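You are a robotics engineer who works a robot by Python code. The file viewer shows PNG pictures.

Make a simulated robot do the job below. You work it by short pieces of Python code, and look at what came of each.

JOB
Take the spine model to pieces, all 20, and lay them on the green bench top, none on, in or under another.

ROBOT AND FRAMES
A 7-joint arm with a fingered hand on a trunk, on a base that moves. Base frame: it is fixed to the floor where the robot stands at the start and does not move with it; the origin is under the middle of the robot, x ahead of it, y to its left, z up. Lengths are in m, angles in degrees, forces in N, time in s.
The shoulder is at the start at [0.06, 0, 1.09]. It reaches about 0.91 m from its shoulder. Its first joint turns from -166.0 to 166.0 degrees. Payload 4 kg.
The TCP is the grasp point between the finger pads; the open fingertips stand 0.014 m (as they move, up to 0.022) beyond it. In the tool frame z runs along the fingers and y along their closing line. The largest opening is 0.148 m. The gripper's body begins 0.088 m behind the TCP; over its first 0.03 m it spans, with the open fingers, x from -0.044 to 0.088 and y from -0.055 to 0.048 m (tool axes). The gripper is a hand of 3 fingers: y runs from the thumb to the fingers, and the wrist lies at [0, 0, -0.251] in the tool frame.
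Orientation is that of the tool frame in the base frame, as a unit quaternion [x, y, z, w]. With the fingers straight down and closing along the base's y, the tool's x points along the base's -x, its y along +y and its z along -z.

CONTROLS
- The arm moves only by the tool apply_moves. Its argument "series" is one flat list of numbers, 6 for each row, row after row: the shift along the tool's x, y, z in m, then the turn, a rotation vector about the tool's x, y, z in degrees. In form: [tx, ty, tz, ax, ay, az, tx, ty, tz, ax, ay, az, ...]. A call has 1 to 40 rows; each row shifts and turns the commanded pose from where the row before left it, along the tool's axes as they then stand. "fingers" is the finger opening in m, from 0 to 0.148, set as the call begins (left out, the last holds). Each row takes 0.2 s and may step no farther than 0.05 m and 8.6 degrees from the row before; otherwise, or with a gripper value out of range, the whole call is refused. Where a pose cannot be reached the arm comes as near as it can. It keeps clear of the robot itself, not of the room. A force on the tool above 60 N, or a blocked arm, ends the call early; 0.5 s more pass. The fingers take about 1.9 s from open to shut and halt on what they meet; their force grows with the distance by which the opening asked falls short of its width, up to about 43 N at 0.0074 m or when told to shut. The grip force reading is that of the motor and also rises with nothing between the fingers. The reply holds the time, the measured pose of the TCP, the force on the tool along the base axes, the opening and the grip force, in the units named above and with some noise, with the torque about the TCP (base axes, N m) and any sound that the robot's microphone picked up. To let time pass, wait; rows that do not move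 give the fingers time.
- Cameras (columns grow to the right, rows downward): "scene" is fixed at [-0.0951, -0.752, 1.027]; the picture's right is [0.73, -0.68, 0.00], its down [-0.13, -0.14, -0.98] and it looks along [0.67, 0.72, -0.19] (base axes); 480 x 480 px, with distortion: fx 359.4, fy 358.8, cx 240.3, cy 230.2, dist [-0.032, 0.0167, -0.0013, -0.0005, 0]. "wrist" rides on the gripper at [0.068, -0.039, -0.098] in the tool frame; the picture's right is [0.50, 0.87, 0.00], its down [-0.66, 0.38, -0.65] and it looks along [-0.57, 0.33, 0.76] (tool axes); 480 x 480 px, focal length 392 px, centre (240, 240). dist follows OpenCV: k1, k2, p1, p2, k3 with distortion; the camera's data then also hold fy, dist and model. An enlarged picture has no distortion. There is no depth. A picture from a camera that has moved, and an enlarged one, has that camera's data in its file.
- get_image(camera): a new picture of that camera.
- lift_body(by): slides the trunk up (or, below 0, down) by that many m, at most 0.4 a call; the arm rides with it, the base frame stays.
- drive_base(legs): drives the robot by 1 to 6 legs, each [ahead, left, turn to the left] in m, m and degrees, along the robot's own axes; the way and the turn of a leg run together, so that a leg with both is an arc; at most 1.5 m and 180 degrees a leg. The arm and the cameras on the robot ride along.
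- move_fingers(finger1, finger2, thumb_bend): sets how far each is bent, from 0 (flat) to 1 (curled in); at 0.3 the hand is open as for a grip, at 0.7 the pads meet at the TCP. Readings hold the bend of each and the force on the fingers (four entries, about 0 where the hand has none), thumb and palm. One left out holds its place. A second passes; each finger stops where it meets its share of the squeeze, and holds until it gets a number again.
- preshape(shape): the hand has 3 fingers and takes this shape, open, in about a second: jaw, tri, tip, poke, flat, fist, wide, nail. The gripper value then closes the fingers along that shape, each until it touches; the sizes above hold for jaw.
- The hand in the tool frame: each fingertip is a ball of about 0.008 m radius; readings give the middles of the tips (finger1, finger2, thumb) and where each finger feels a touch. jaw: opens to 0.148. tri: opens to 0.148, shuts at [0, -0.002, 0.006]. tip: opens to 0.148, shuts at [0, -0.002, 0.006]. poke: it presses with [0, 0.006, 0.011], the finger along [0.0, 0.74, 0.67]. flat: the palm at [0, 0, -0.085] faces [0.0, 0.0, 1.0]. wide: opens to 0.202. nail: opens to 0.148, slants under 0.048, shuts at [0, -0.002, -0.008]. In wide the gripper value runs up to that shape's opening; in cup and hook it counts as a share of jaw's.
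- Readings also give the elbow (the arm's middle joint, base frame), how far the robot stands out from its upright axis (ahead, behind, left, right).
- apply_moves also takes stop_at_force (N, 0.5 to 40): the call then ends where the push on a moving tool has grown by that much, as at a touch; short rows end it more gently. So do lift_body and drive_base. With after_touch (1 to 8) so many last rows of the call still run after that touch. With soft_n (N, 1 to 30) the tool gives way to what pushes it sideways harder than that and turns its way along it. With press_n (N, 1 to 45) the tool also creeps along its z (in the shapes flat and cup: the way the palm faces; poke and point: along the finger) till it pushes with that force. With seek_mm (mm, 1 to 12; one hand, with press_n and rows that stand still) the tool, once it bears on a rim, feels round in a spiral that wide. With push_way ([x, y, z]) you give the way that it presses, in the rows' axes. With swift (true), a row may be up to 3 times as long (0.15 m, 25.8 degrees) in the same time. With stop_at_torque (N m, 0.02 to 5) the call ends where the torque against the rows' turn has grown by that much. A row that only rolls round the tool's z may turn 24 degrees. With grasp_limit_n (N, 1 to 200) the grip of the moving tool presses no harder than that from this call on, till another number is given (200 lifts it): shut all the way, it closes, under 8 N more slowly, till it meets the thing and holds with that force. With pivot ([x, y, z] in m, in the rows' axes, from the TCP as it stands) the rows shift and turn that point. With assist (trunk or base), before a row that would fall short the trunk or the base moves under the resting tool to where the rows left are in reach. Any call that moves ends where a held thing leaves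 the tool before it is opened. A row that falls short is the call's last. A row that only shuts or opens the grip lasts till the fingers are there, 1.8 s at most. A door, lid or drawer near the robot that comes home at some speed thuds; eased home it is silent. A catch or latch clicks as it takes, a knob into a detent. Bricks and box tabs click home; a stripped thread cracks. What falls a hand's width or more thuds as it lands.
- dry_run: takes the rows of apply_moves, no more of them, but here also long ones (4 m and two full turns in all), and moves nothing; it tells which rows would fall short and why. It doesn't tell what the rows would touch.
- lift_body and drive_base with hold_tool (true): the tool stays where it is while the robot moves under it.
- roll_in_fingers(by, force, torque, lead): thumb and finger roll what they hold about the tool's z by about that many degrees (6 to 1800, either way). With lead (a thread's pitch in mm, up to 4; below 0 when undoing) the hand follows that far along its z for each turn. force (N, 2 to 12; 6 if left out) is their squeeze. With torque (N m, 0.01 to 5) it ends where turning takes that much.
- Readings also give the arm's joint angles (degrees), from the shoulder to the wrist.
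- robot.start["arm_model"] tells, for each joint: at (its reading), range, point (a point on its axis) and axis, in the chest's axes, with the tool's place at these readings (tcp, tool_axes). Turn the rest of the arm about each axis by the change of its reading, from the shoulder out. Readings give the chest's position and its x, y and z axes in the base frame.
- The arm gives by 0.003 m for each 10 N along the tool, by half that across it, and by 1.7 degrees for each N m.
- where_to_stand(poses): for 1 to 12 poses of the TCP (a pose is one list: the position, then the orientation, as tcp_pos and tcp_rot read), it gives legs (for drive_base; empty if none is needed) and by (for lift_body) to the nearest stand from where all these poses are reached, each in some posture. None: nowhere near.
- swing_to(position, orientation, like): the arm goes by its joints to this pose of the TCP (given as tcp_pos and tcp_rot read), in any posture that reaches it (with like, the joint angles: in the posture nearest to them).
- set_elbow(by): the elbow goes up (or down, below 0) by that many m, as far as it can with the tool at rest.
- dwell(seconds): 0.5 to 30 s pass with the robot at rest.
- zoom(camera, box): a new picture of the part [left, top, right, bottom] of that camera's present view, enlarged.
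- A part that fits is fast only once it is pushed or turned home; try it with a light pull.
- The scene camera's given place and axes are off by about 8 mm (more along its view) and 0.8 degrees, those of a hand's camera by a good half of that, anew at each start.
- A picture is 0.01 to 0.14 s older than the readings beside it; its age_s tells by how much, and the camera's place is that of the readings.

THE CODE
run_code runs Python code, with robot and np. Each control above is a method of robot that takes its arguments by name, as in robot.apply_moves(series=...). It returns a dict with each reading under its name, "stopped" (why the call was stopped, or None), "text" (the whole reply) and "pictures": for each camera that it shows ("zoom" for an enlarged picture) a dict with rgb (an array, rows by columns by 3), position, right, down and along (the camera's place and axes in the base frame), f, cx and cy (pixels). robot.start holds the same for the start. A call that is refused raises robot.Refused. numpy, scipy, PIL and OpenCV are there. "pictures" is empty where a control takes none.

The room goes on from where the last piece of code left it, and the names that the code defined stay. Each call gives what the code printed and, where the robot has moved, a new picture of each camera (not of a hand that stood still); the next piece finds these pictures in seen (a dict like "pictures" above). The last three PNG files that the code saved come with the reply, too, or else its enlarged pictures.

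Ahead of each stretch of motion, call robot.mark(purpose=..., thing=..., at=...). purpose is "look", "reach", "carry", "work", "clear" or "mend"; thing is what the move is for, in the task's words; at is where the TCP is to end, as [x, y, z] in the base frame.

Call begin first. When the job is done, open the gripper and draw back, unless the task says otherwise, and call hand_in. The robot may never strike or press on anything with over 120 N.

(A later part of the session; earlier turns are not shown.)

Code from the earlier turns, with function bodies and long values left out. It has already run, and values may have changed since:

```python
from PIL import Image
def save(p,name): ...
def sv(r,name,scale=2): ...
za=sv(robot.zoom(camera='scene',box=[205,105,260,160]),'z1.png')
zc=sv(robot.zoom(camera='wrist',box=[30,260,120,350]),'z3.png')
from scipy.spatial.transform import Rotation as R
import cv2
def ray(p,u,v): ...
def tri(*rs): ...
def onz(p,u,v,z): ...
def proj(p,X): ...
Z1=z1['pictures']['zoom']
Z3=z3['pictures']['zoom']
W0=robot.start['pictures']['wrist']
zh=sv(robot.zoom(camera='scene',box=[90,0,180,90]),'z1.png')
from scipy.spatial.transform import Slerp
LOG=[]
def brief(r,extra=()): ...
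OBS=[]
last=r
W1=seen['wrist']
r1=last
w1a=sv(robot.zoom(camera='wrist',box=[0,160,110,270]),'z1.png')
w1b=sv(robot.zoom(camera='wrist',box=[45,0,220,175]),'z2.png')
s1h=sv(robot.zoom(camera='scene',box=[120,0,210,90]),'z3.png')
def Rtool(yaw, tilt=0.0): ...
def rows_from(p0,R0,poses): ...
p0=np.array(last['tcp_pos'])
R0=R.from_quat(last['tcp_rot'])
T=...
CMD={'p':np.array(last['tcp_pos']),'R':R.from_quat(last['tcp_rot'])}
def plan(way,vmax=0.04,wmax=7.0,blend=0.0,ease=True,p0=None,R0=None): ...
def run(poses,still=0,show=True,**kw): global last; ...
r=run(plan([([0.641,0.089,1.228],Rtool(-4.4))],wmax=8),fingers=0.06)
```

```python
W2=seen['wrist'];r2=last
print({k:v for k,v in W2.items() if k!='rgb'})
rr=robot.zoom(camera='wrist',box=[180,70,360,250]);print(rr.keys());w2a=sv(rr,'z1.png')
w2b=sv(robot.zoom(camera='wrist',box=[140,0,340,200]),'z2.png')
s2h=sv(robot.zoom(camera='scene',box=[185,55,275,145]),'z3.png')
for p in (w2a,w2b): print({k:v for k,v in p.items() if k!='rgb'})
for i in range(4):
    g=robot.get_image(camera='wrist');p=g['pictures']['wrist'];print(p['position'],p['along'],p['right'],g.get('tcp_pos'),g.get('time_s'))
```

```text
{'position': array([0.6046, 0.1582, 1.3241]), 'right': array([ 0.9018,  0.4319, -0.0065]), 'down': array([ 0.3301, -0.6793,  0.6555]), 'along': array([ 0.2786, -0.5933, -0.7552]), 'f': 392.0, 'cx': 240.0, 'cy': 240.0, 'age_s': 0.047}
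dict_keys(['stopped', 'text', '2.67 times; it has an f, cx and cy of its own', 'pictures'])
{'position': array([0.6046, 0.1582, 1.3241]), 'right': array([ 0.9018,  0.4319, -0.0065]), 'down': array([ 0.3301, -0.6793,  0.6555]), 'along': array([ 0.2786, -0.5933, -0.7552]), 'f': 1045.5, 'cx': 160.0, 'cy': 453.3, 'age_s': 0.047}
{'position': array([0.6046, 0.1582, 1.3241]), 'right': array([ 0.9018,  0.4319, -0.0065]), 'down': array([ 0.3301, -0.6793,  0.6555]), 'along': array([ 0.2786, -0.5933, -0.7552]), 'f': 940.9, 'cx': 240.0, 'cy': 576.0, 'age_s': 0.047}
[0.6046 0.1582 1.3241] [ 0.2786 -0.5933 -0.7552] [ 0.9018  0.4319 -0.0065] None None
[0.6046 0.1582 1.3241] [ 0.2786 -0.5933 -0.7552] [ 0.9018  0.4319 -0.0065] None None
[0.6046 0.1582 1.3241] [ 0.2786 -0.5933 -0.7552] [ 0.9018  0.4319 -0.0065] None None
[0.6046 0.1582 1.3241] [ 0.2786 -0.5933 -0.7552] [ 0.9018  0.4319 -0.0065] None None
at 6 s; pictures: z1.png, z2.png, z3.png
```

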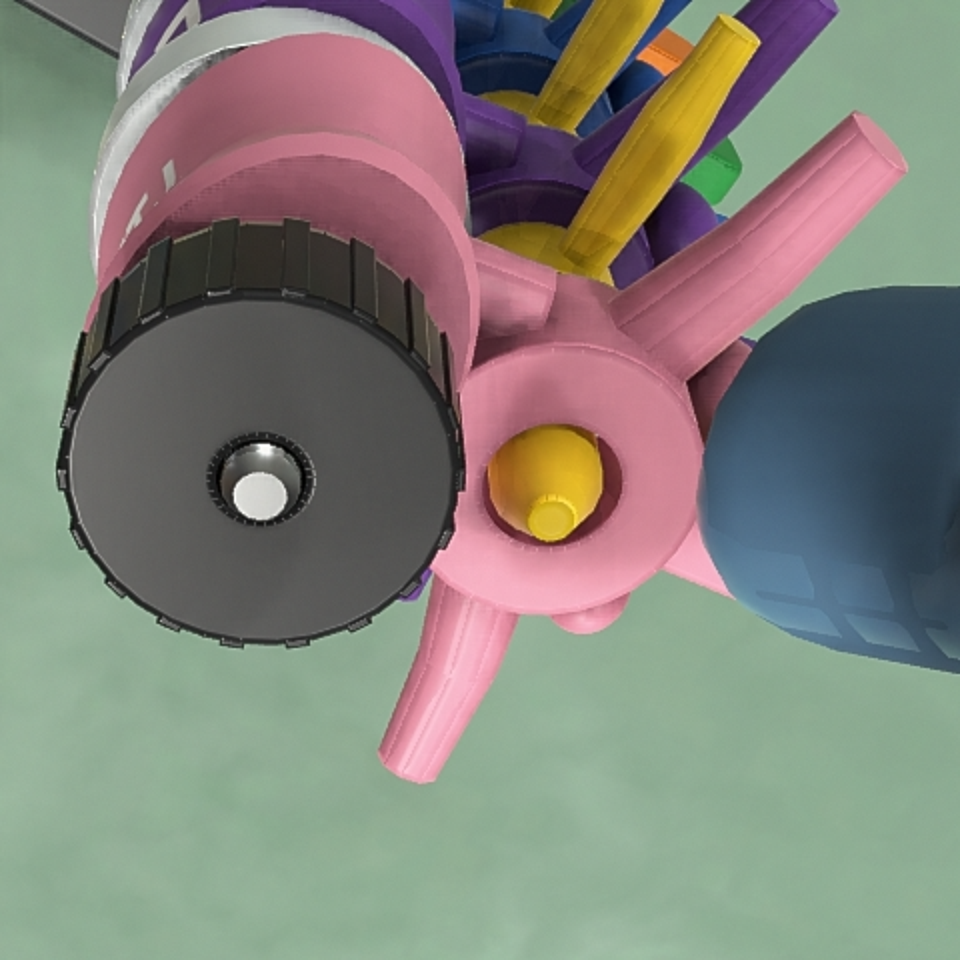

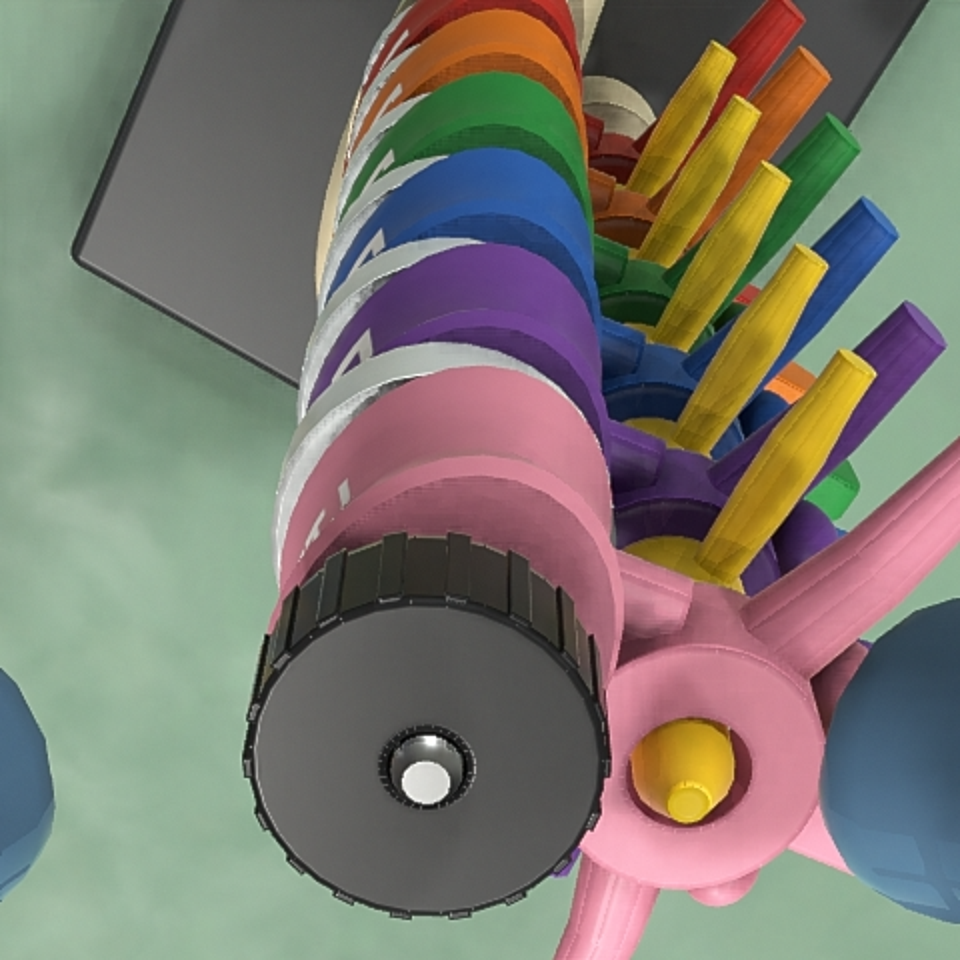

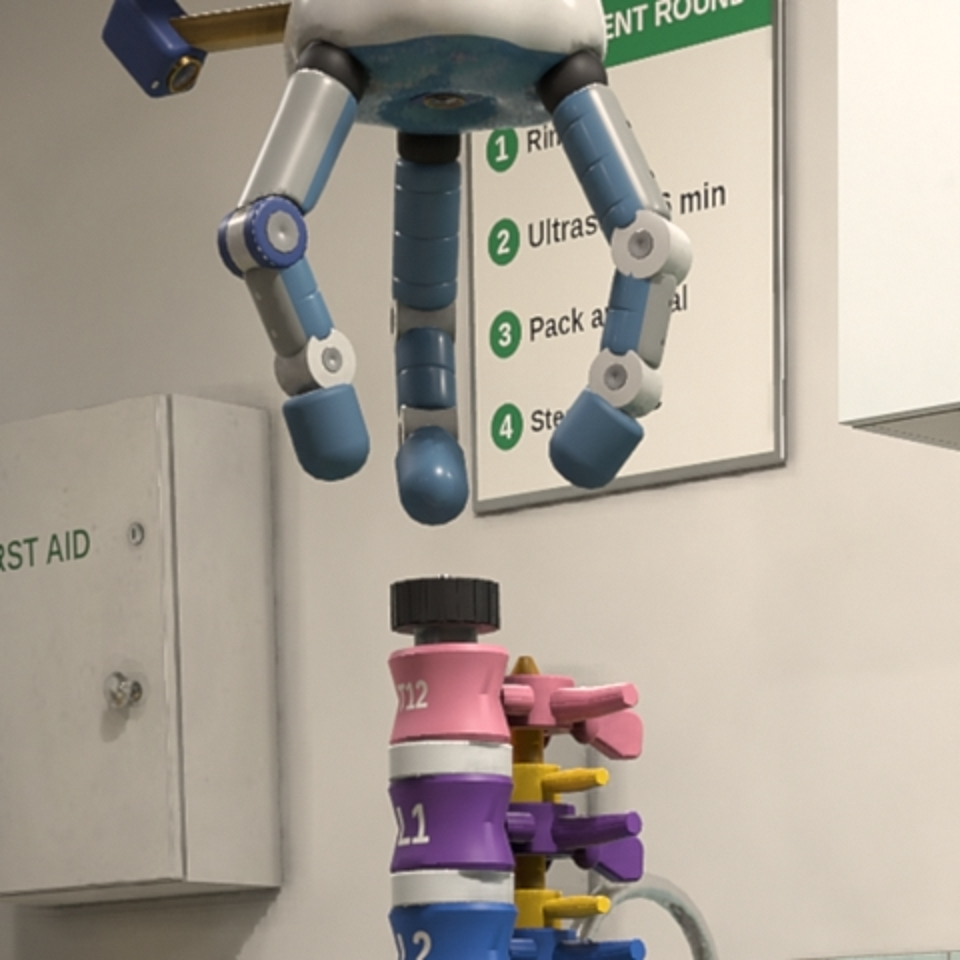

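```python
fa=robot.zoom(camera='wrist',box=[60,105,170,215])['pictures']['zoom']
fb=robot.zoom(camera='wrist',box=[295,100,405,210])['pictures']['zoom']
fc=robot.zoom(camera='wrist',box=[180,250,290,360])['pictures']['zoom']
def tipsW(r):
    return np.array(r['tcp_pos'])+R.from_quat(r['tcp_rot']).apply(np.array(r['fingertips']))
ims=[]
for p,i in ((fa,2),(fb,0),(fc,1)):
    im=p['rgb'].copy();X=tipsW(r2)[i];u=proj(p,X);d=(X-p['position'])@p['along']
    cv2.circle(im,(int(u[0]),int(u[1])),int(p['f']*0.008/d),(255,0,0),1);cv2.circle(im,(int(u[0]),int(u[1])),2,(255,0,0),-1)
    print(u,p['f']*0.008/d,d);ims.append(im)
Image.fromarray(np.hstack(ims)).save('z1.png')
print([proj(s2h,X)*2 for X in tipsW(r2)],proj(s2h,[0.6424,0.0878,1.1833])*2)
```

```text
[324.5796 246.8566] 117.76039593458148 0.11621564186658014
[276.0816 261.3565] 117.89710365603375 0.11608088388606991
[281.8611 172.6559] 89.20709741252881 0.15341380223047038
[array([429.4938, 447.2037]), array([570.8941, 413.0632]), array([333.6882, 404.6188])] [457.4203 563.9581]
at 6 s; pictures: z1.png
```

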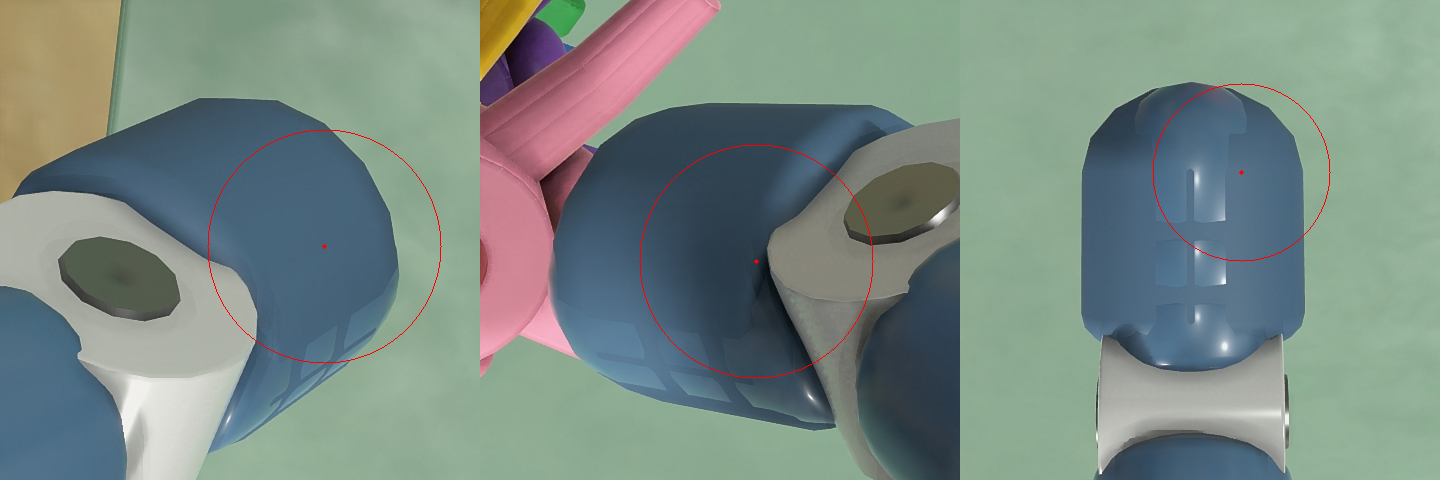

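```python
from scipy.optimize import least_squares
def corr(p,x):
    A=np.c_[p['right'],p['down'],p['along']]
    U,_,Vt=np.linalg.svd(A);A=U@Vt
    B=A@R.from_rotvec(x[3:6]).as_matrix()
    q=dict(p);q['position']=np.array(p['position'])+A@x[:3];q['right'],q['down'],q['along']=B[:,0],B[:,1],B[:,2]
    return q
def isscene(p): return abs(p['position'][1]+0.752)<1e-3
PT={
'rod':[(zc,241,389),(w1a,241,307.5),(w2a,130,248),(w2b,213,391),(za,190.5,33.5)],
'cord':[(w2a,276,260),(za,255.5,100)],
'T12R':[(zc,30,270),(w1a,30,228),(w2a,204,383.5),(za,342,131)],
'T12L':[(zc,416,404),(w1a,433,399),(w2a,440,71)],
'L1R':[(zc,95,124),(w1a,106,114),(za,344,237)],
'L1L':[(zc,465,264),(w2b,462,162)],
'n1R':[(zc,105,159),(w1a,114,133),(za,319,199.5)],
'n1L':[(zc,445,285),(w1a,464,292),(w2a,369,15),(w2b,428,181)],
'n2R':[(zc,169,28),(w1a,185,33),(za,320,304.5)],
'FR':[(Z3,119,51),(w1b,126,7),(w2b,40,127),(Z1,234,444)],
'FL':[(Z3,430,229),(w1b,459,228),(Z1,119,424)],
'RR':[(Z3,23,258),(w1b,29,262),(Z1,359,429)],
'RL':[(Z3,311,398),(w1b,331,431)],
}
MOUNT=np.array([0.068,-0.039,-0.098])
def toolcam(p,r):
    # the picture p expressed in the tool frame
    Rr=R.from_quat(r['tcp_rot']).inv();q=dict(p)
    q['position']=MOUNT.copy()
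    a=np.radians(30);t=np.arcsin(0.655)
    q['right']=np.array([np.sin(a),np.cos(a),0]);h=np.array([-np.cos(a),np.sin(a),0])
    q['along']=h*0.6551+np.array([0,0,0.7555]);q['down']=h*0.7555-np.array([0,0,0.6551])
    return q
def dome(r,i,d,slant):
    t=np.array(r['fingertips'][i]);rad=np.array([t[0],t[1],0]);rad/=np.linalg.norm(rad)
    ax=np.array([0,0,1])*np.cos(np.radians(slant))-rad*np.sin(np.radians(slant))
    return t-ax*d
def tcp_from_cam(p,r):
    return np.array(p['position'])-R.from_quat(r['tcp_rot']).apply(MOUNT)
FS=[(zh,robot.start,W0,5,[(186,587),(735,697),(743,522)]),(s1h,r1,W1,5,[(230,708),(693,795),(741,655)]),(s2h,r2,W2,28,[(433,489),(584,453),(335,447)])]
FW=[(fc,1,233,193),(fa,2,250,246),(fb,0,219,252)]
def fit(verbose=True):
    names=list(PT);x0=np.r_[np.zeros(13),np.concatenate([tri(*[ray(*o) for o in PT[n]])[0] for n in names])]
    def res(x):
        xw,xs,d=x[:6],x[6:12],x[12];out=[xw[:3]/0.004,xw[3:]/np.radians(0.5),xs[:3]/0.008,xs[3:]/np.radians(0.8),[(d-0.001)/0.002]]
        P={n:x[13+3*i:16+3*i] for i,n in enumerate(names)}
        for n in names:
            for p,u,v in PT[n]:
                q=corr(p,xs if isscene(p) else xw);dep=(P[n]-q['position'])@q['along']
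                out.append((proj(q,P[n])-[u,v])*dep/p['f']/(0.0012 if n in('FR','FL','RR','RL') else 0.0006))
        zz=np.array([P[n][2] for n in('FR','FL','RR','RL')]);out.append((zz-zz.mean())/0.0005)
        for p,r,w,sl,uv in FS:
            q=corr(p,xs);c=(tcp_from_cam(w,r)+np.array(r['tcp_pos']))/2
            for i in range(3):
                X=c+R.from_quat(r['tcp_rot']).apply(dome(r,i,d,sl));dep=(X-q['position'])@q['along']
                out.append((proj(q,X)-np.array(uv[i])/2)*dep/p['f']/0.0012)
        for p,i,u,v in FW:
            q=corr(toolcam(p,r2),xw);X=dome(r2,i,d,28);dep=(X-q['position'])@q['along']
            out.append((proj(q,X)-[u,v])*dep/p['f']/0.0007)
        return np.concatenate(out)
    s=least_squares(res,x0,x_scale=0.001);x=s.x
    cov=np.linalg.inv(s.jac.T@s.jac);sd=np.sqrt(np.diag(cov))
    P={n:x[13+3*i:16+3*i] for i,n in enumerate(names)}
    if verbose:
        print('wrist',x[:3]*1000,np.degrees(x[3:6]),sd[:3]*1000,np.degrees(sd[3:6]));print('scene',x[6:9]*1000,np.degrees(x[9:12]),'d',x[12]);print('rms',np.sqrt((s.fun**2).mean()),np.abs(s.fun).max())
        for i,n in enumerate(names):print(n,P[n],sd[13+3*i:16+3*i]*1000)
    return x[:6],x[6:12],P,s
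XW,XS,PP,sol=fit()
print(np.round(sol.fun,1))
def C(p): return corr(p,XS if isscene(p) else XW)
```

```text
wrist [ 3.3793  1.4133 -6.0903] [-0.4308 -0.2116  0.2428] [0.542  0.7333 1.1371] [0.1194 0.116  0.1305]
scene [-6.2569 -9.1939  9.3273] [0.3982 0.0174 0.6234] d 0.0043701085647127194
rms 0.5551704781519589 1.6850542823563597
rod [0.6357 0.0884 1.1937] [0.4593 0.4379 1.01  ]
cord [0.6633 0.0859 1.1739] [0.6209 0.6872 1.084 ]
T12R [0.669  0.0485 1.161 ] [0.5623 0.5023 1.0562]
T12L [0.6744 0.122  1.1613] [1.0052 0.5071 1.4853]
L1R [0.6688 0.0476 1.126 ] [0.746  0.541  1.1015]
L1L [0.6743 0.1231 1.1265] [0.9929 0.5944 1.6438]
n1R [0.6617 0.0524 1.1383] [0.7359 0.5283 1.0865]
n1L [0.6662 0.1196 1.139 ] [0.7631 0.4683 1.4527]
n2R [0.6615 0.0524 1.1036] [0.7364 0.5455 1.1177]
FR [0.5794 0.0147 0.9039] [0.8488 0.7982 1.4746]
FL [0.5917 0.1706 0.9042] [1.1026 1.1236 1.4741]
RR [0.7048 0.0041 0.9041] [1.2575 1.0265 1.4783]
RL [0.717  0.1607 0.9041] [1.4837 1.191  1.5364]
[ 0.8  0.4 -1.5 -0.9 -0.4  0.5 -0.8 -1.1  1.2  0.5  0.   0.8  1.7 -0.
  0.5 -0.7 -0.8  0.4 -0.1  0.4 -0.  -0.8  0.2  0.1  0.3 -0.3  0.2  0.2
  0.1 -0.1 -0.7  0.4 -0.1  0.2 -0.4  0.2  0.2 -0.3 -0.2  0.1 -0.1  0.3
  0.3  0.1 -0.6  0.5 -0.2 -0.2  0.   0.  -0.2  0.5  0.2 -0.2 -0.4  0.3
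 -0.1  0.2  0.3 -0.4 -0.4  0.1 -0.2  0.1 -0.   0.1  0.1 -0.1 -0.1  0.1
 -0.  -0.4  0.8  0.2 -0.7  0.4  0.6 -1.  -0.3 -0.6  0.5 -0.1 -0.  -0.7
  1.   0.   0.2 -0.2 -0.1 -0.1  0.2 -0.3 -0.   0.3  0.  -0.3  0.3  0.
  0.  -0.  -0.3 -0.4 -0.4 -0.1  0.2  1.2  0.8  0.4  1.   0.6  1.5  0.3
 -0.7  0.3 -1.  -0.4 -1.  -0.1 -1.3 -0.7  1.2 -0.3  1.4]
at 6 s; pictures: none, as the robot has not moved
```

```python
print(tcp_from_cam(W2,r2),r2['tcp_pos'],tcp_from_cam(W1,r1),r1['tcp_pos'],tcp_from_cam(W0,robot.start),robot.start['tcp_pos'])
def sync(g=1.0):
    CMD['p']=CMD['p']+g*(np.array(last['tcp_pos'])-CMD['p'])
sync()
YAW=-4.5
robot.mark(purpose='reach',thing='nut of the spine model',at=[0.636,0.0885,1.191])
r=run(plan([([0.636,0.0885,1.191],Rtool(YAW))],vmax=0.015),still=1,fingers=0.044)
def look(wbox=(160,130,320,290),sbox=None,n=('z1.png','z2.png')):
    a=sv(robot.zoom(camera='wrist',box=list(wbox)),n[0]) if wbox else None
    b=sv(robot.zoom(camera='scene',box=list(sbox)),n[1]) if sbox else None
    return a,b
w3,s3=look((140,140,340,340),(195,85,260,150));r3=last
print(tcp_from_cam(w3,r3))
```

```text
[0.6379 0.0868 1.2264] [0.6389, 0.0889, 1.2269] [0.4944 0.1512 1.2982] [0.4948, 0.1521, 1.2982] [0.3802 0.1087 1.2979] [0.38, 0.1093, 1.2995]
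{'stopped': None, 'time_s': 6.9, 'tcp_pos': [0.6363, 0.0886, 1.1924], 'tcp_rot': [0.733, 0.68, -0.003, 0.0], 'wrist_force': [0.5, -0.5, 0.4], 'wrist_torque': [0.02, -0.02, 0.0], 'gripper_width': 0.0447, 'grasp_force': 0.0, 'bend': [0.58, 0.58, 0.58], 'finger forces': [0.0, 0.1, 0.1, 0.1, 0.0, 0.0], 'fingertips': [[0.026, 0.0153, 0.006], [-0.0261, 0.015, 0.0057], [-0.0001, -0.0302, 0.0058]]}
{"joints allow a turn about the tool's z of": [170.0, -190.0]}
   err mm [0.3 0.1 1.4] deg [-0.23  0.25  0.2 ]
[0.6359 0.0866 1.1924]
at 7 s; pictures: scene, wrist, z1.png, z2.png
```

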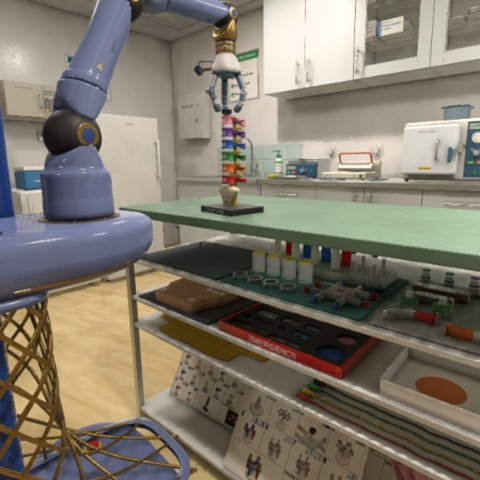

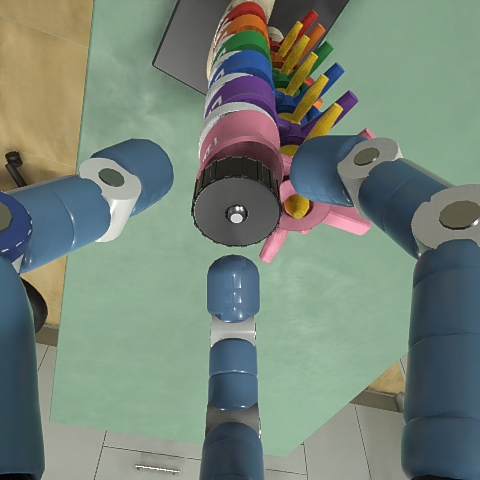

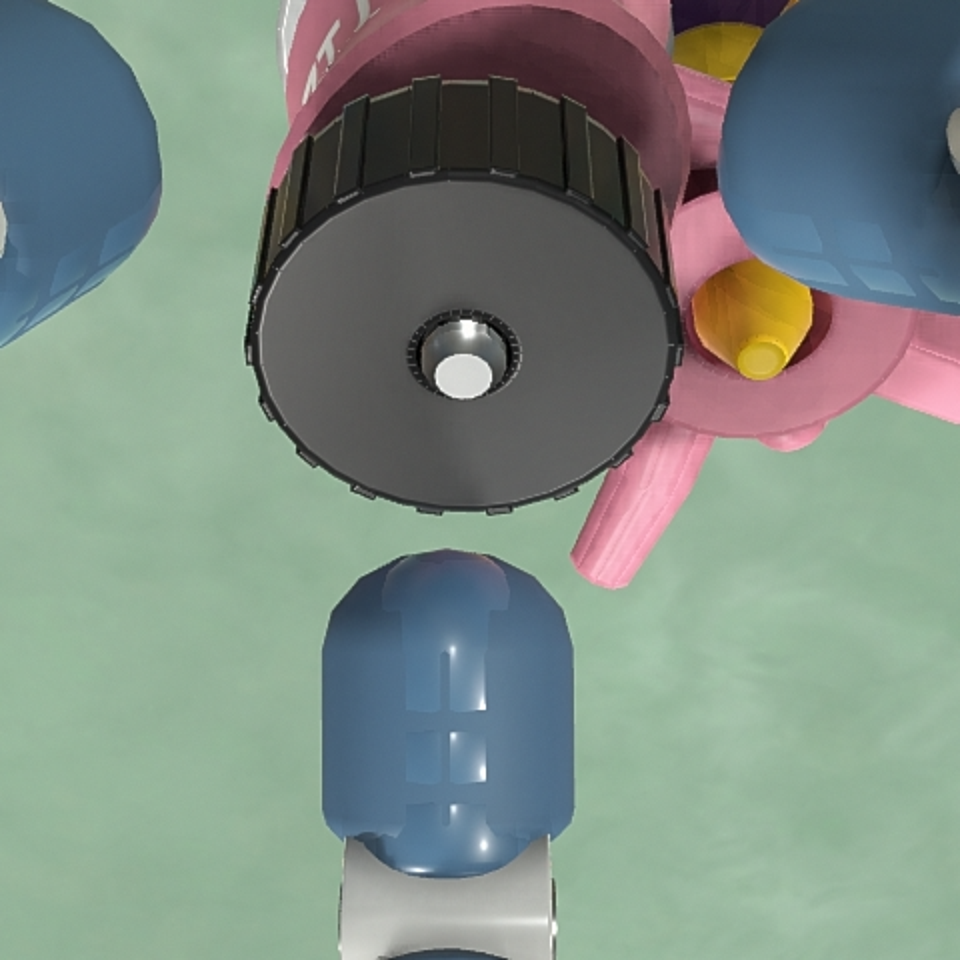

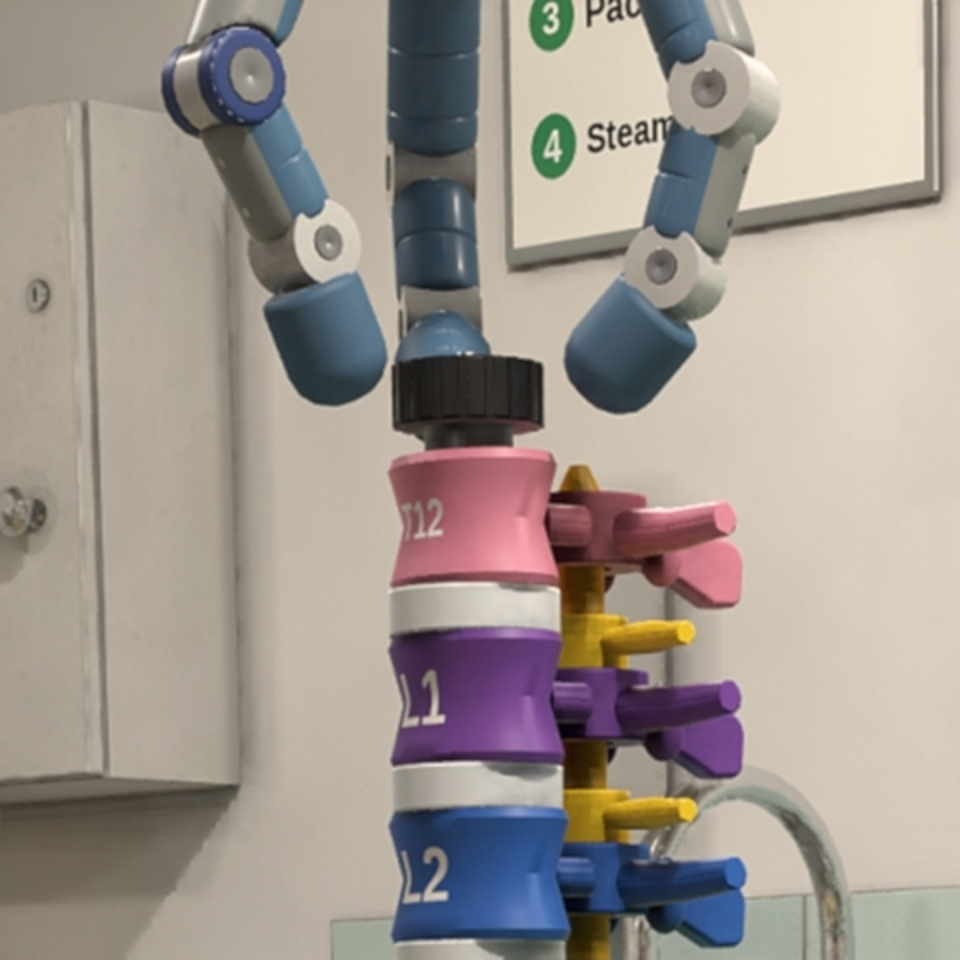

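```python
PT['rod'].append((w3,231.5,188));PT['cord'].append((w3,381,178.5));PT['T12R'].append((w3,299,287))
XW,XS,PP,sol=fit()
def intool(X,p):
    q=C(p);t=corr(toolcam(p,None or r2),XW)
    d=X-q['position'];c=np.array([d@q['right'],d@q['down'],d@q['along']])
    return t['position']+c[0]*t['right']+c[1]*t['down']+c[2]*t['along']
print('rod in tool',intool(PP['rod'],w3),'cord',intool(PP['cord'],w3))
print([proj(C(s3),X)*2 for X in tipsW(r3)],proj(C(s3),PP['rod'])*2)
print('nut dia',436/2/w3['f']*((PP['rod']-C(w3)['position'])@C(w3)['along']),'rod dia',86/2/w3['f']*((PP['rod']-C(w3)['position'])@C(w3)['along']))
```

```text
wrist [ 3.152   1.1146 -5.8795] [-0.5083 -0.1993  0.2234] [0.5282 0.7044 1.1113] [0.1139 0.112  0.1268]
scene [-6.3105 -9.3825  9.4969] [0.398  0.037  0.5884] d 0.0043162902566735405
rms 0.6334089266103828 1.8007305216986589
rod [0.6359 0.0884 1.1938] [0.4308 0.4327 1.0005]
cord [0.6638 0.0863 1.1741] [0.5381 0.6005 1.0628]
T12R [0.6694 0.0486 1.1612] [0.5007 0.4965 1.0371]
T12L [0.674  0.122  1.1619] [0.984  0.5063 1.4609]
L1R [0.669  0.0477 1.1262] [0.7397 0.5402 1.0918]
L1L [0.6738 0.1231 1.1272] [0.9703 0.5926 1.6135]
n1R [0.6619 0.0525 1.1384] [0.7301 0.5276 1.0782]
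n1L [0.6658 0.1196 1.1397] [0.741  0.4674 1.4235]
n2R [0.6617 0.0524 1.1037] [0.7293 0.5446 1.107 ]
FR [0.5798 0.0147 0.9041] [0.8344 0.7942 1.4479]
FL [0.5922 0.1708 0.9044] [1.0837 1.1084 1.4511]
RR [0.7054 0.0043 0.9042] [1.2372 1.0206 1.4526]
RL [0.7176 0.1609 0.9042] [1.4691 1.178  1.5124]
rod in tool [ 0.0017 -0.0002 -0.0014] cord [0.0017 0.0278 0.0181]
[array([452.1776, 413.1596]), array([607.9335, 380.1107]), array([346.1996, 376.8797])] [467.1449 352.6992]
nut dia 0.0299223718101086 rod dia 0.005902119210250779
at 7 s; pictures: none, as the robot has not moved
```

```python
robot.mark(purpose='work',thing='nut of the spine model',at=[0.636,0.090,1.191])
r=run([(CMD['p']+[0,0.0015,-0.001],CMD['R'])],fingers=0.034)
r=robot.roll_in_fingers(by=-720,force=5,lead=-1.0);last=r
print(r['text'])
w4,s4=look((140,140,340,340),(195,85,260,150));r4=last
```

```text
{'stopped': None, 'time_s': 7.6, 'tcp_pos': [0.6369, 0.089, 1.1912], 'tcp_rot': [0.733, 0.68, -0.003, 0.0], 'wrist_force': [1.0, 1.0, -0.6], 'wrist_torque': [0.01, 0.01, 0.0], 'gripper_width': 0.0338, 'grasp_force': 0.1, 'bend': [0.63, 0.63, 0.61], 'finger forces': [1.7, 1.6, 0.0, 0.0, 0.4, 0.0], 'fingertips': [[0.0183, 0.0098, 0.0047], [-0.0193, 0.0114, 0.0045], [0.0001, -0.0215, 0.0053]]}
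{'touch': [[0.013, 0.0063, 0.0038], [-0.0131, 0.0065, 0.0038], None], "joints allow a turn about the tool's z of": [170.0, -190.0]}
   err mm [ 0.9 -1.   1.2] deg [-0.23  0.25  0.2 ]
time_s: 68.0
tcp_pos: [0.6383, 0.0882, 1.1941]
tcp_rot: [0.736, 0.677, -0.001, -0.005]
wrist_force: [-0.8, 0.5, -0.3]
mean force: [-0.32, -0.01, -0.24]
wrist_torque: [0.0, 0.01, 0.0]
gripper_width: 0.0386
grasp_force: 0.2
shape: tip
bend: [0.59, 0.59, 0.6]
finger forces: [0.0, 0.0, 0.1, 0.0, 0.0, 0.0]
fingertips: [[0.0244, 0.0144, 0.006], [-0.0247, 0.0135, 0.0072], [-0.0004, -0.0272, 0.0064]]
joint angles: [-8.1, 19.3, -3.6, 68.6, 1.5, 92.4, 9.5]
elbow: [0.3192, 0.0645, 1.3957]
trunk travel left (down, up): [-0.525, 0.065]
robot x, y, heading: [0.1138, 0.0453, 0.3]
stands out: [0.574, 0.331, 0.334, 0.305]
chest position: [0.1124, 0.0415, 1.0894]
chest axes: [[1.0, 0.0, -0.0001], [0.0, 1.0, -0.0001], [0.0001, 0.0001, 1.0]]
fingers rolled: -720.0
strokes: 6
at 68 s; pictures: scene, wrist, z1.png, z2.png
```

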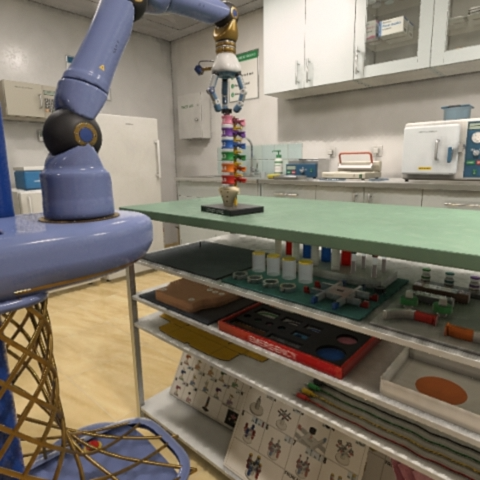

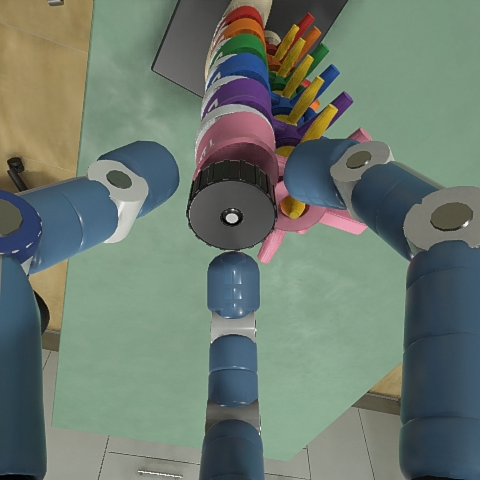

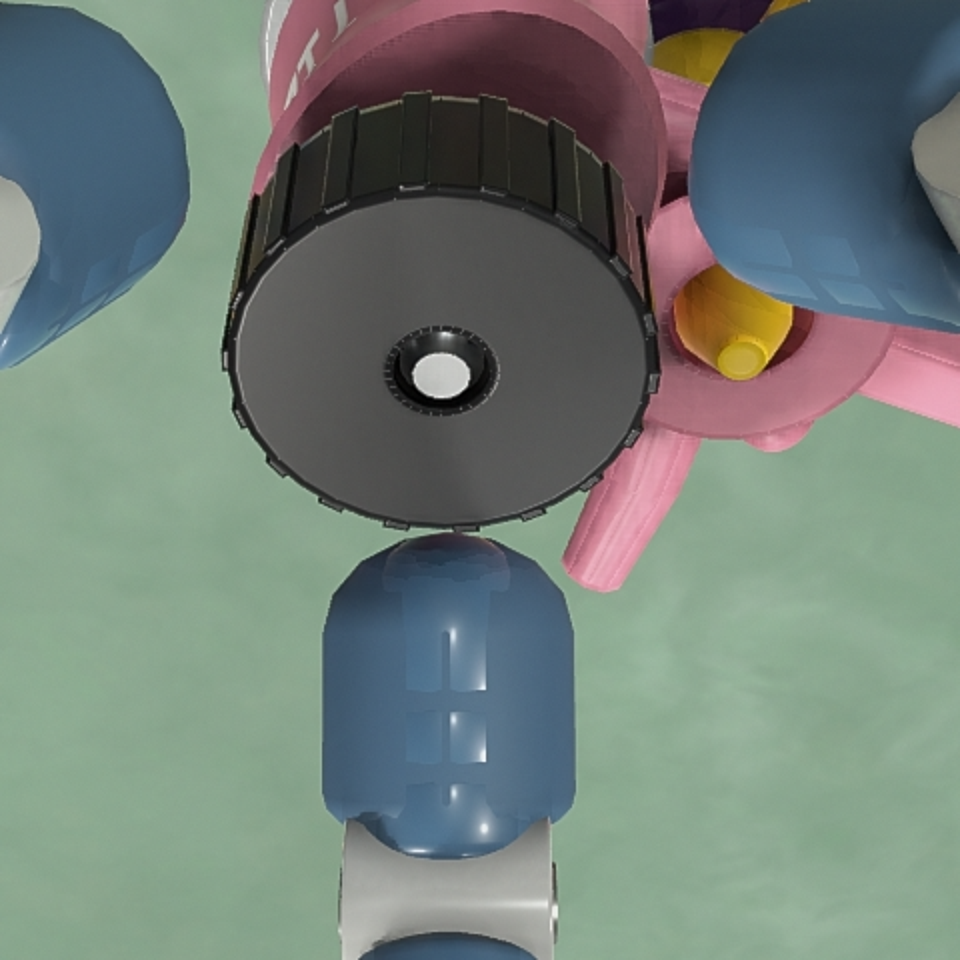

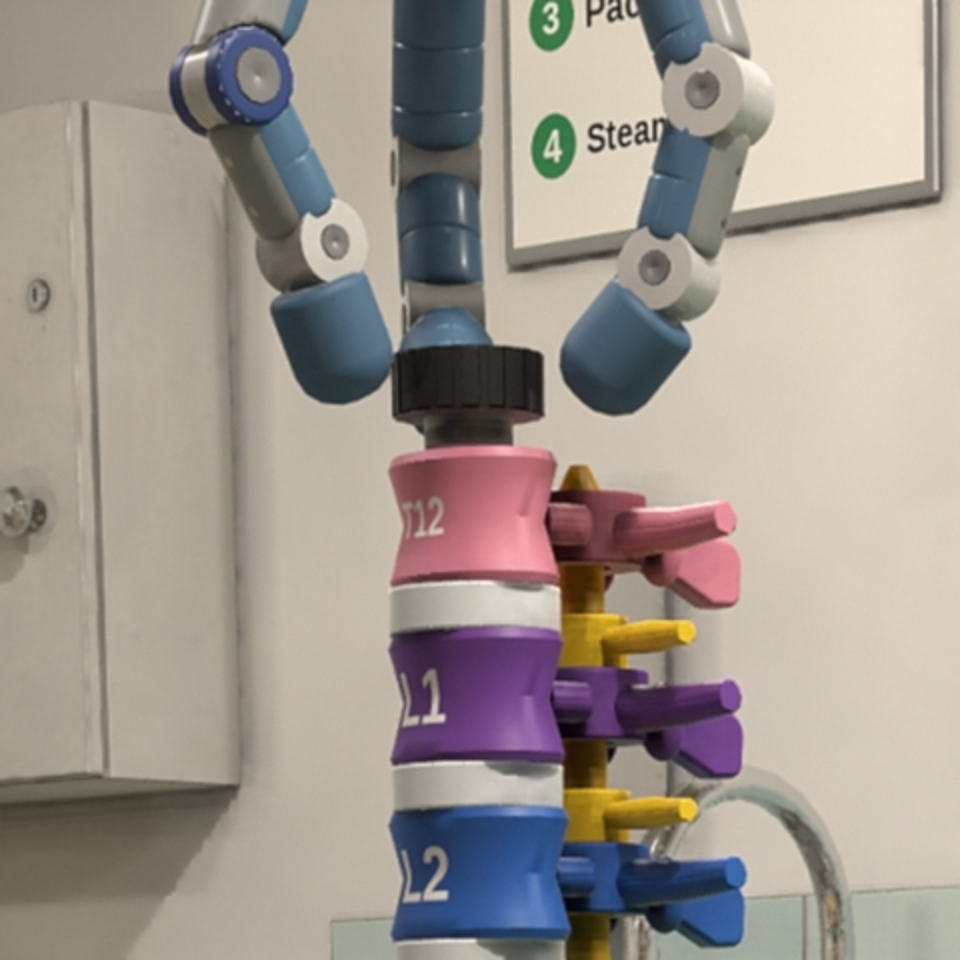

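```python
import time
t0=time.time()
r=robot.roll_in_fingers(by=-1800,force=5,lead=-1.0);last=r
print(r['text']); print(time.time()-t0)
w5,s5=look((140,140,340,340),(195,85,260,150));r5=last
```

```text
time_s: 126.6
tcp_pos: [0.6386, 0.0898, 1.1995]
tcp_rot: [-0.613, 0.79, 0.006, -0.008]
wrist_force: [0.0, 0.6, -0.5]
wrist_torque: [-0.03, 0.01, -0.01]
gripper_width: 0.025
grasp_force: 3.4
shape: tip
bend: [0.63, 0.63, 0.63]
finger forces: [3.9, 3.6, 0.1, 0.0, 3.7, 0.0]
fingertips: [[0.0178, 0.0101, 0.0056], [-0.0175, 0.0088, 0.006], [-0.0001, -0.0206, 0.0059]]
touch: [[0.0131, 0.0072, 0.0061], [-0.012, 0.0079, 0.0061], [0.0, -0.0137, 0.006]]
joint angles: [10.9, 21.8, 25.1, 65.7, -8.9, 95.4, -153.6]
elbow: [0.3284, 0.0277, 1.3888]
trunk travel left (down, up): [-0.525, 0.065]
robot x, y, heading: [0.1138, 0.0453, 0.3]
stands out: [0.59, 0.331, 0.334, 0.305]
chest position: [0.1123, 0.0416, 1.0894]
chest axes: [[1.0, 0.0001, 0.0], [-0.0001, 1.0, -0.0002], [0.0, 0.0002, 1.0]]
fingers rolled: -890.0
strokes: 6
stopped: it has come off its thread and is still held
162.89221048355103
at 127 s; pictures: scene, wrist, z1.png, z2.png
```

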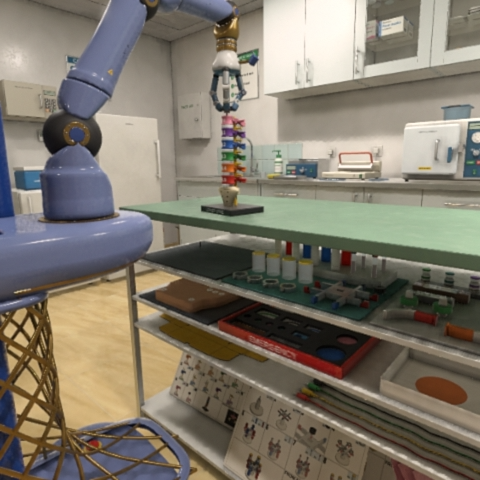

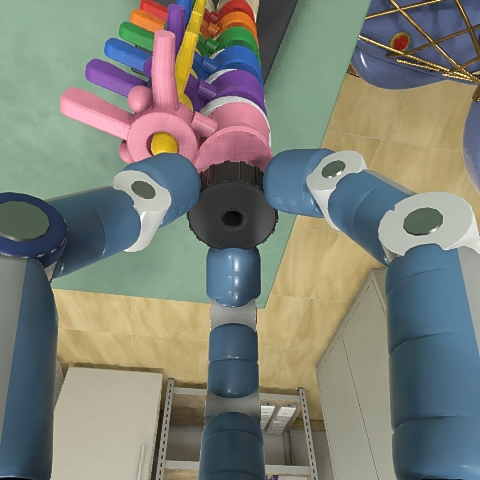

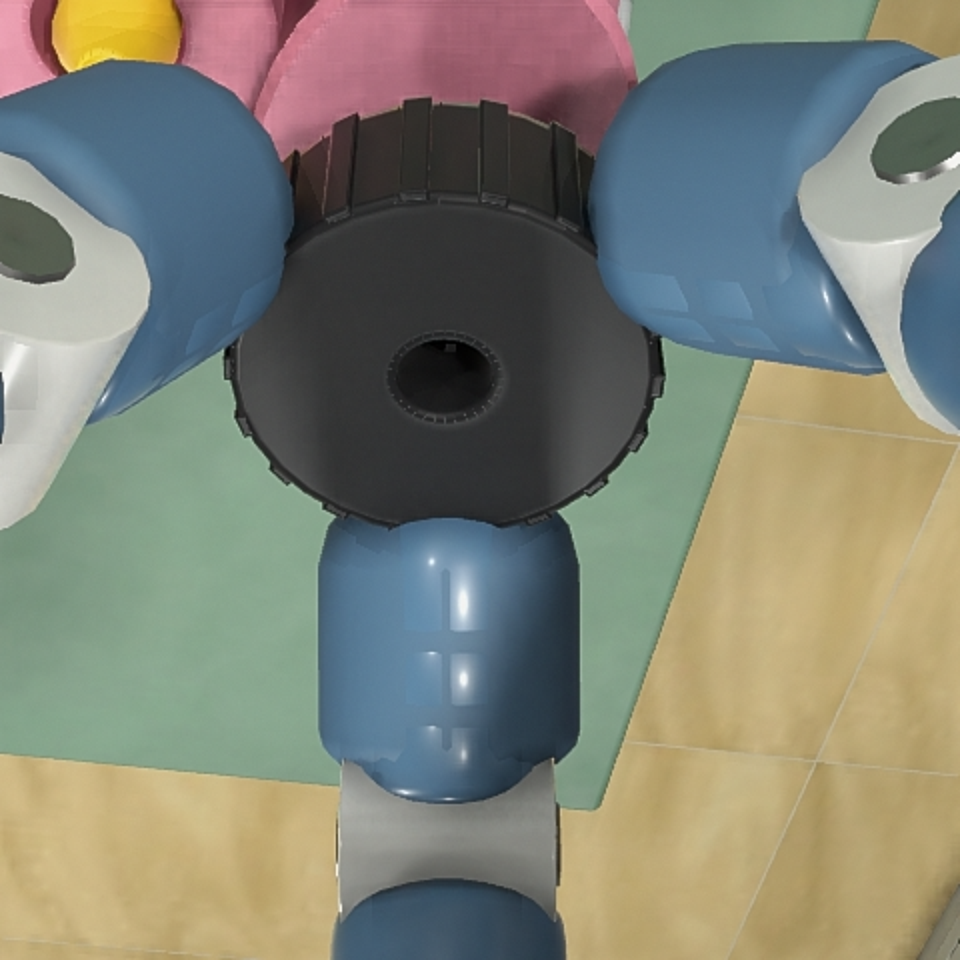

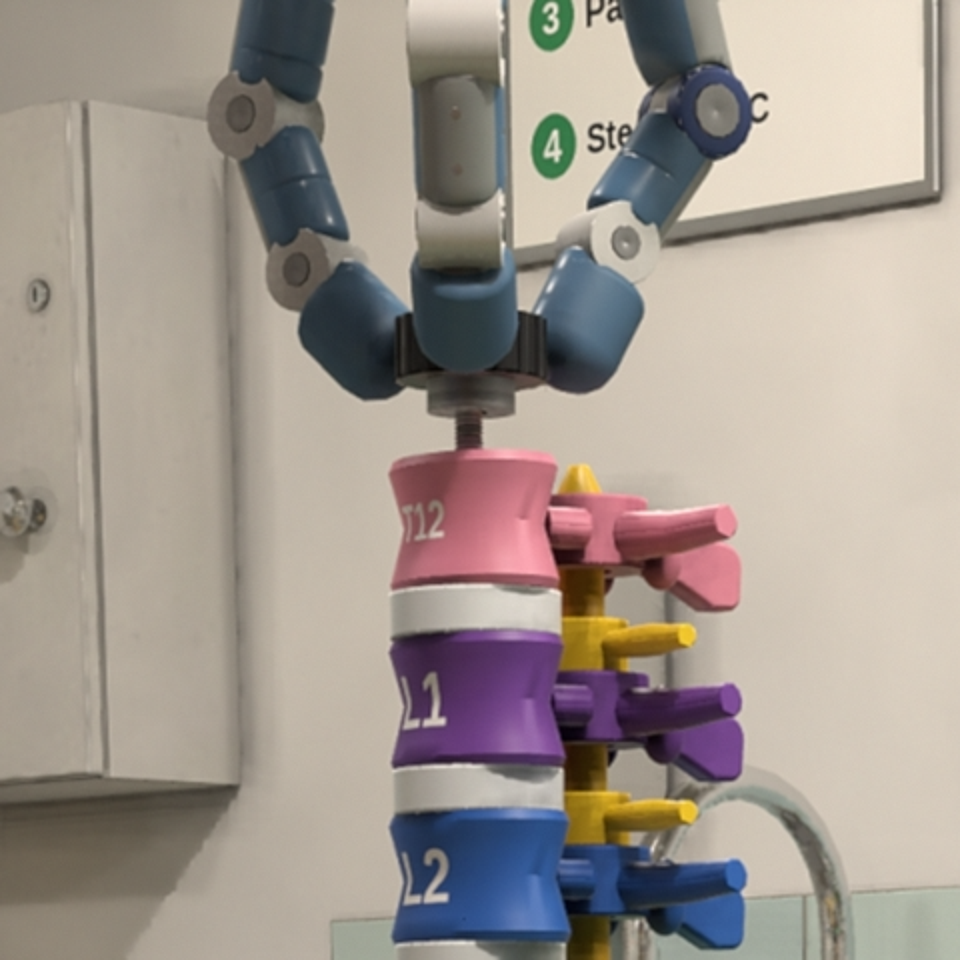

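```python
for uv in [(425,192),(200,92),(20,8),(275,362),(350,277)]:
    print(uv,onz(C(W0),*uv,0.888))
def resync():
    CMD['p']=np.array(last['tcp_pos']);CMD['R']=R.from_quat(last['tcp_rot'])
resync()
ym=CMD['R'].as_matrix()[:,1];y0=np.degrees(np.arctan2(ym[1],ym[0]));print('yaw',y0)
p=CMD['p'].copy();Rn=CMD['R']
lift=[(p+[0,0,h],Rn) for h in (0.004,0.012,0.024)]
way=plan([(p+[0,0.01,0.04],Rtool(y0-4)),([0.66,0.25,1.20],Rtool(y0-36)),([0.70,0.365,1.0],Rtool(y0-78)),([0.70,0.365,0.918],Rtool(y0-85))],p0=lift[-1][0],R0=Rn,blend=0.04,wmax=8)
print(len(way),robot.dry_run(series=rows_from(CMD['p'],CMD['R'],lift+way))['text'])
robot.mark(purpose='carry',thing='nut of the spine model',at=[0.70,0.365,0.907])
r=run(lift+way);print(r['joint angles'])
w6,s6=look(None,(150,140,250,240));r6=last
```

```text
(425, 192) [0.4694 0.4982 0.888 ]
(200, 92) [0.5026 0.1215 0.888 ]
(20, 8) [ 0.5177 -0.0998  0.888 ]
(275, 362) [0.9998 0.5618 0.888 ]
(350, 277) [0.6792 0.5234 0.888 ]
yaw 165.61638348953358
14 every row is in reach
fingertips at the last pose, as now bent (base frame): [[0.683, 0.377, 0.913], [0.719, 0.371, 0.913], [0.696, 0.344, 0.913]]
{'stopped': None, 'time_s': 130.6, 'tcp_pos': [0.6998, 0.3632, 0.9198], 'tcp_rot': [0.081, 0.997, 0.001, 0.001], 'wrist_force': [-0.2, 0.3, 0.4], 'wrist_torque': [-0.02, 0.02, 0.02], 'gripper_width': 0.0258, 'grasp_force': 29.7, 'bend': [0.65, 0.64, 0.63], 'finger forces': [31.0, 33.2, 0.1, 0.0, 31.6, 0.0], 'fingertips': [[0.0158, 0.0108, 0.0051], [-0.0173, 0.009, 0.0051], [-0.0003, -0.0184, 0.0046]]}
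{'touch': [[0.0117, 0.0085, 0.0054], [-0.0143, 0.0074, 0.0043], [0.0, -0.0141, 0.0047]], "joints allow a turn about the tool's z of": [240.0, -140.0]}
   err mm [-0.2 -1.8  1.8] deg [ 0.1  -0.12  0.09]
[-26.5, 56.7, 11.0, 53.5, -9.7, 70.4, -44.9]
at 131 s; pictures: scene, wrist, z2.png
```

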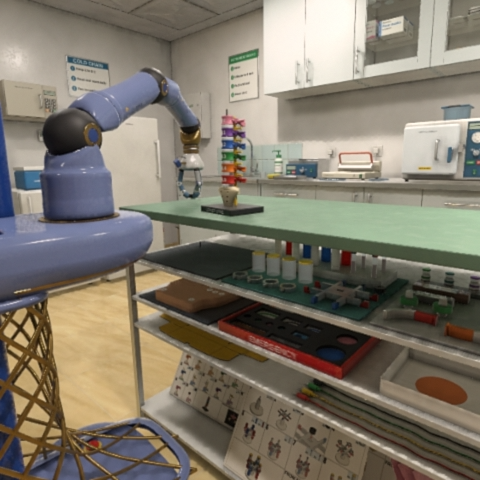

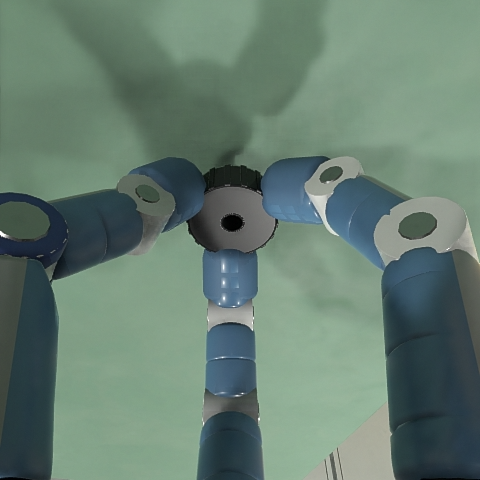

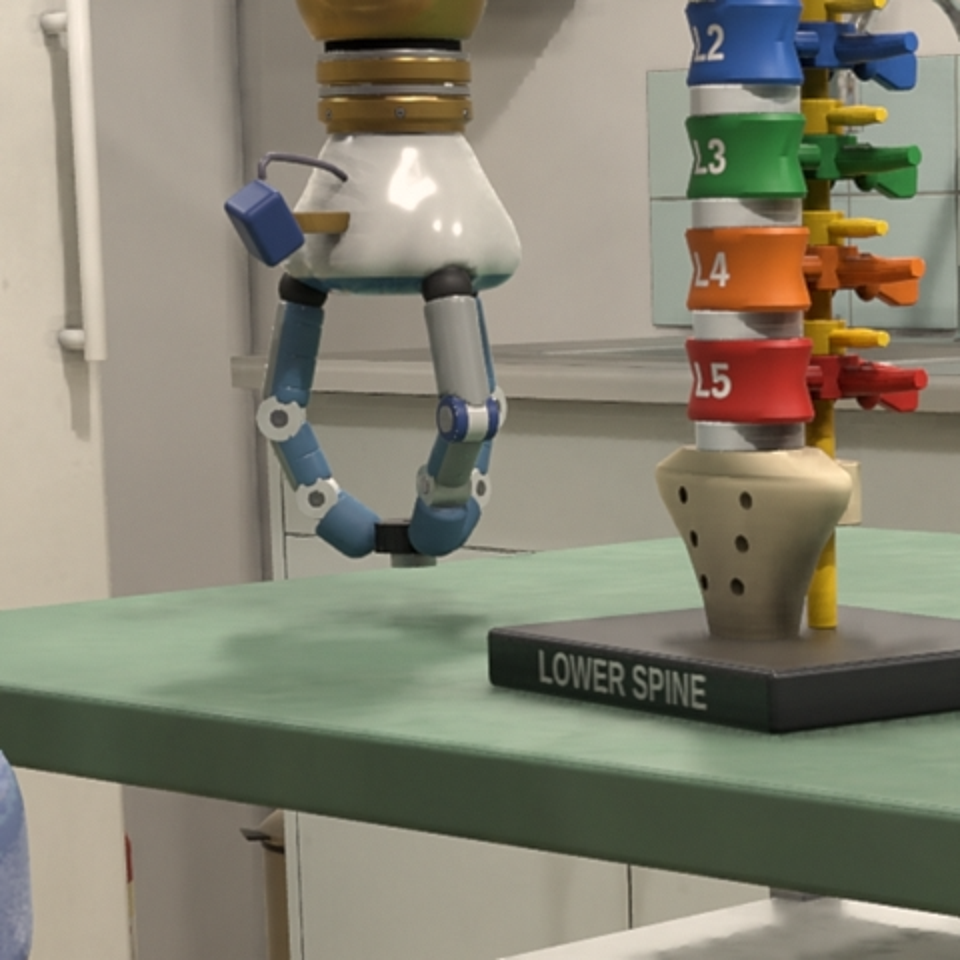

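```python
p=CMD['p'].copy();Rn=CMD['R']
dz=np.cumsum([0.003,0.003,0.002]+[0.0012]*14)
r=run([(p-[0,0,d],Rn) for d in dz],stop_at_force=2.5)
print(r['text'])
w7,s7=look(None,(165,170,215,220));r7=last
```

```text
{'stopped': "stopped in row 14: the force on the tool changed by as much as was asked; the commanded pose now lies on the row's line, as far along as the tool got", 'time_s': 134.0, 'tcp_pos': [0.6999, 0.3638, 0.8993], 'tcp_rot': [0.08, 0.997, 0.001, 0.002], 'wrist_force': [0.2, -0.5, 1.7], 'wrist_torque': [-0.01, -0.01, 0.03], 'gripper_width': 0.0252, 'grasp_force': 34.4, 'bend': [0.65, 0.65, 0.63], 'finger forces': [32.9, 32.7, 0.1, 0.0, 32.2, 0.0], 'fingertips': [[0.0161, 0.01, 0.0053], [-0.0173, 0.009, 0.0051], [0.0006, -0.0195, 0.0051]]}
{'touch': [[0.0116, 0.007, 0.0053], [-0.0129, 0.0067, 0.0047], [-0.0003, -0.0134, 0.0056]], "joints allow a turn about the tool's z of": [240.0, -140.0], 'stopped in row 14': "the force on the tool changed by as much as was asked; the commanded pose now lies on the row's line, as far along as the tool got"}
   err mm [-0.1 -1.2  6.1] deg [ 0.1  -0.24  0.21]
time_s: 134.0
tcp_pos: [0.6999, 0.3638, 0.8993]
tcp_rot: [0.08, 0.997, 0.001, 0.002]
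wrist_force: [0.2, -0.5, 1.7]
wrist_torque: [-0.01, -0.01, 0.03]
gripper_width: 0.0252
grasp_force: 34.4
shape: tip
bend: [0.65, 0.65, 0.63]
finger forces: [32.9, 32.7, 0.1, 0.0, 32.2, 0.0]
fingertips: [[0.0161, 0.01, 0.0053], [-0.0173, 0.009, 0.0051], [0.0006, -0.0195, 0.0051]]
touch: [[0.0116, 0.007, 0.0053], [-0.0129, 0.0067, 0.0047], [-0.0003, -0.0134, 0.0056]]
joint angles: [-26.5, 57.9, 10.9, 54.8, -9.9, 67.9, -44.7]
elbow: [0.4408, 0.1859, 1.2369]
joints allow a turn about the tool's z of: [240.0, -140.0]
trunk travel left (down, up): [-0.525, 0.065]
robot x, y, heading: [0.1138, 0.0453, 0.3]
stands out: [0.647, 0.331, 0.374, 0.305]
chest position: [0.1123, 0.0416, 1.0894]
chest axes: [[1.0, 0.0, 0.0], [0.0, 1.0, -0.0001], [0.0, 0.0001, 1.0]]
stopped in row 14: the force on the tool changed by as much as was asked; the commanded pose now lies on the row's line, as far along as the tool got
at 134 s; pictures: scene, wrist, z2.png
```

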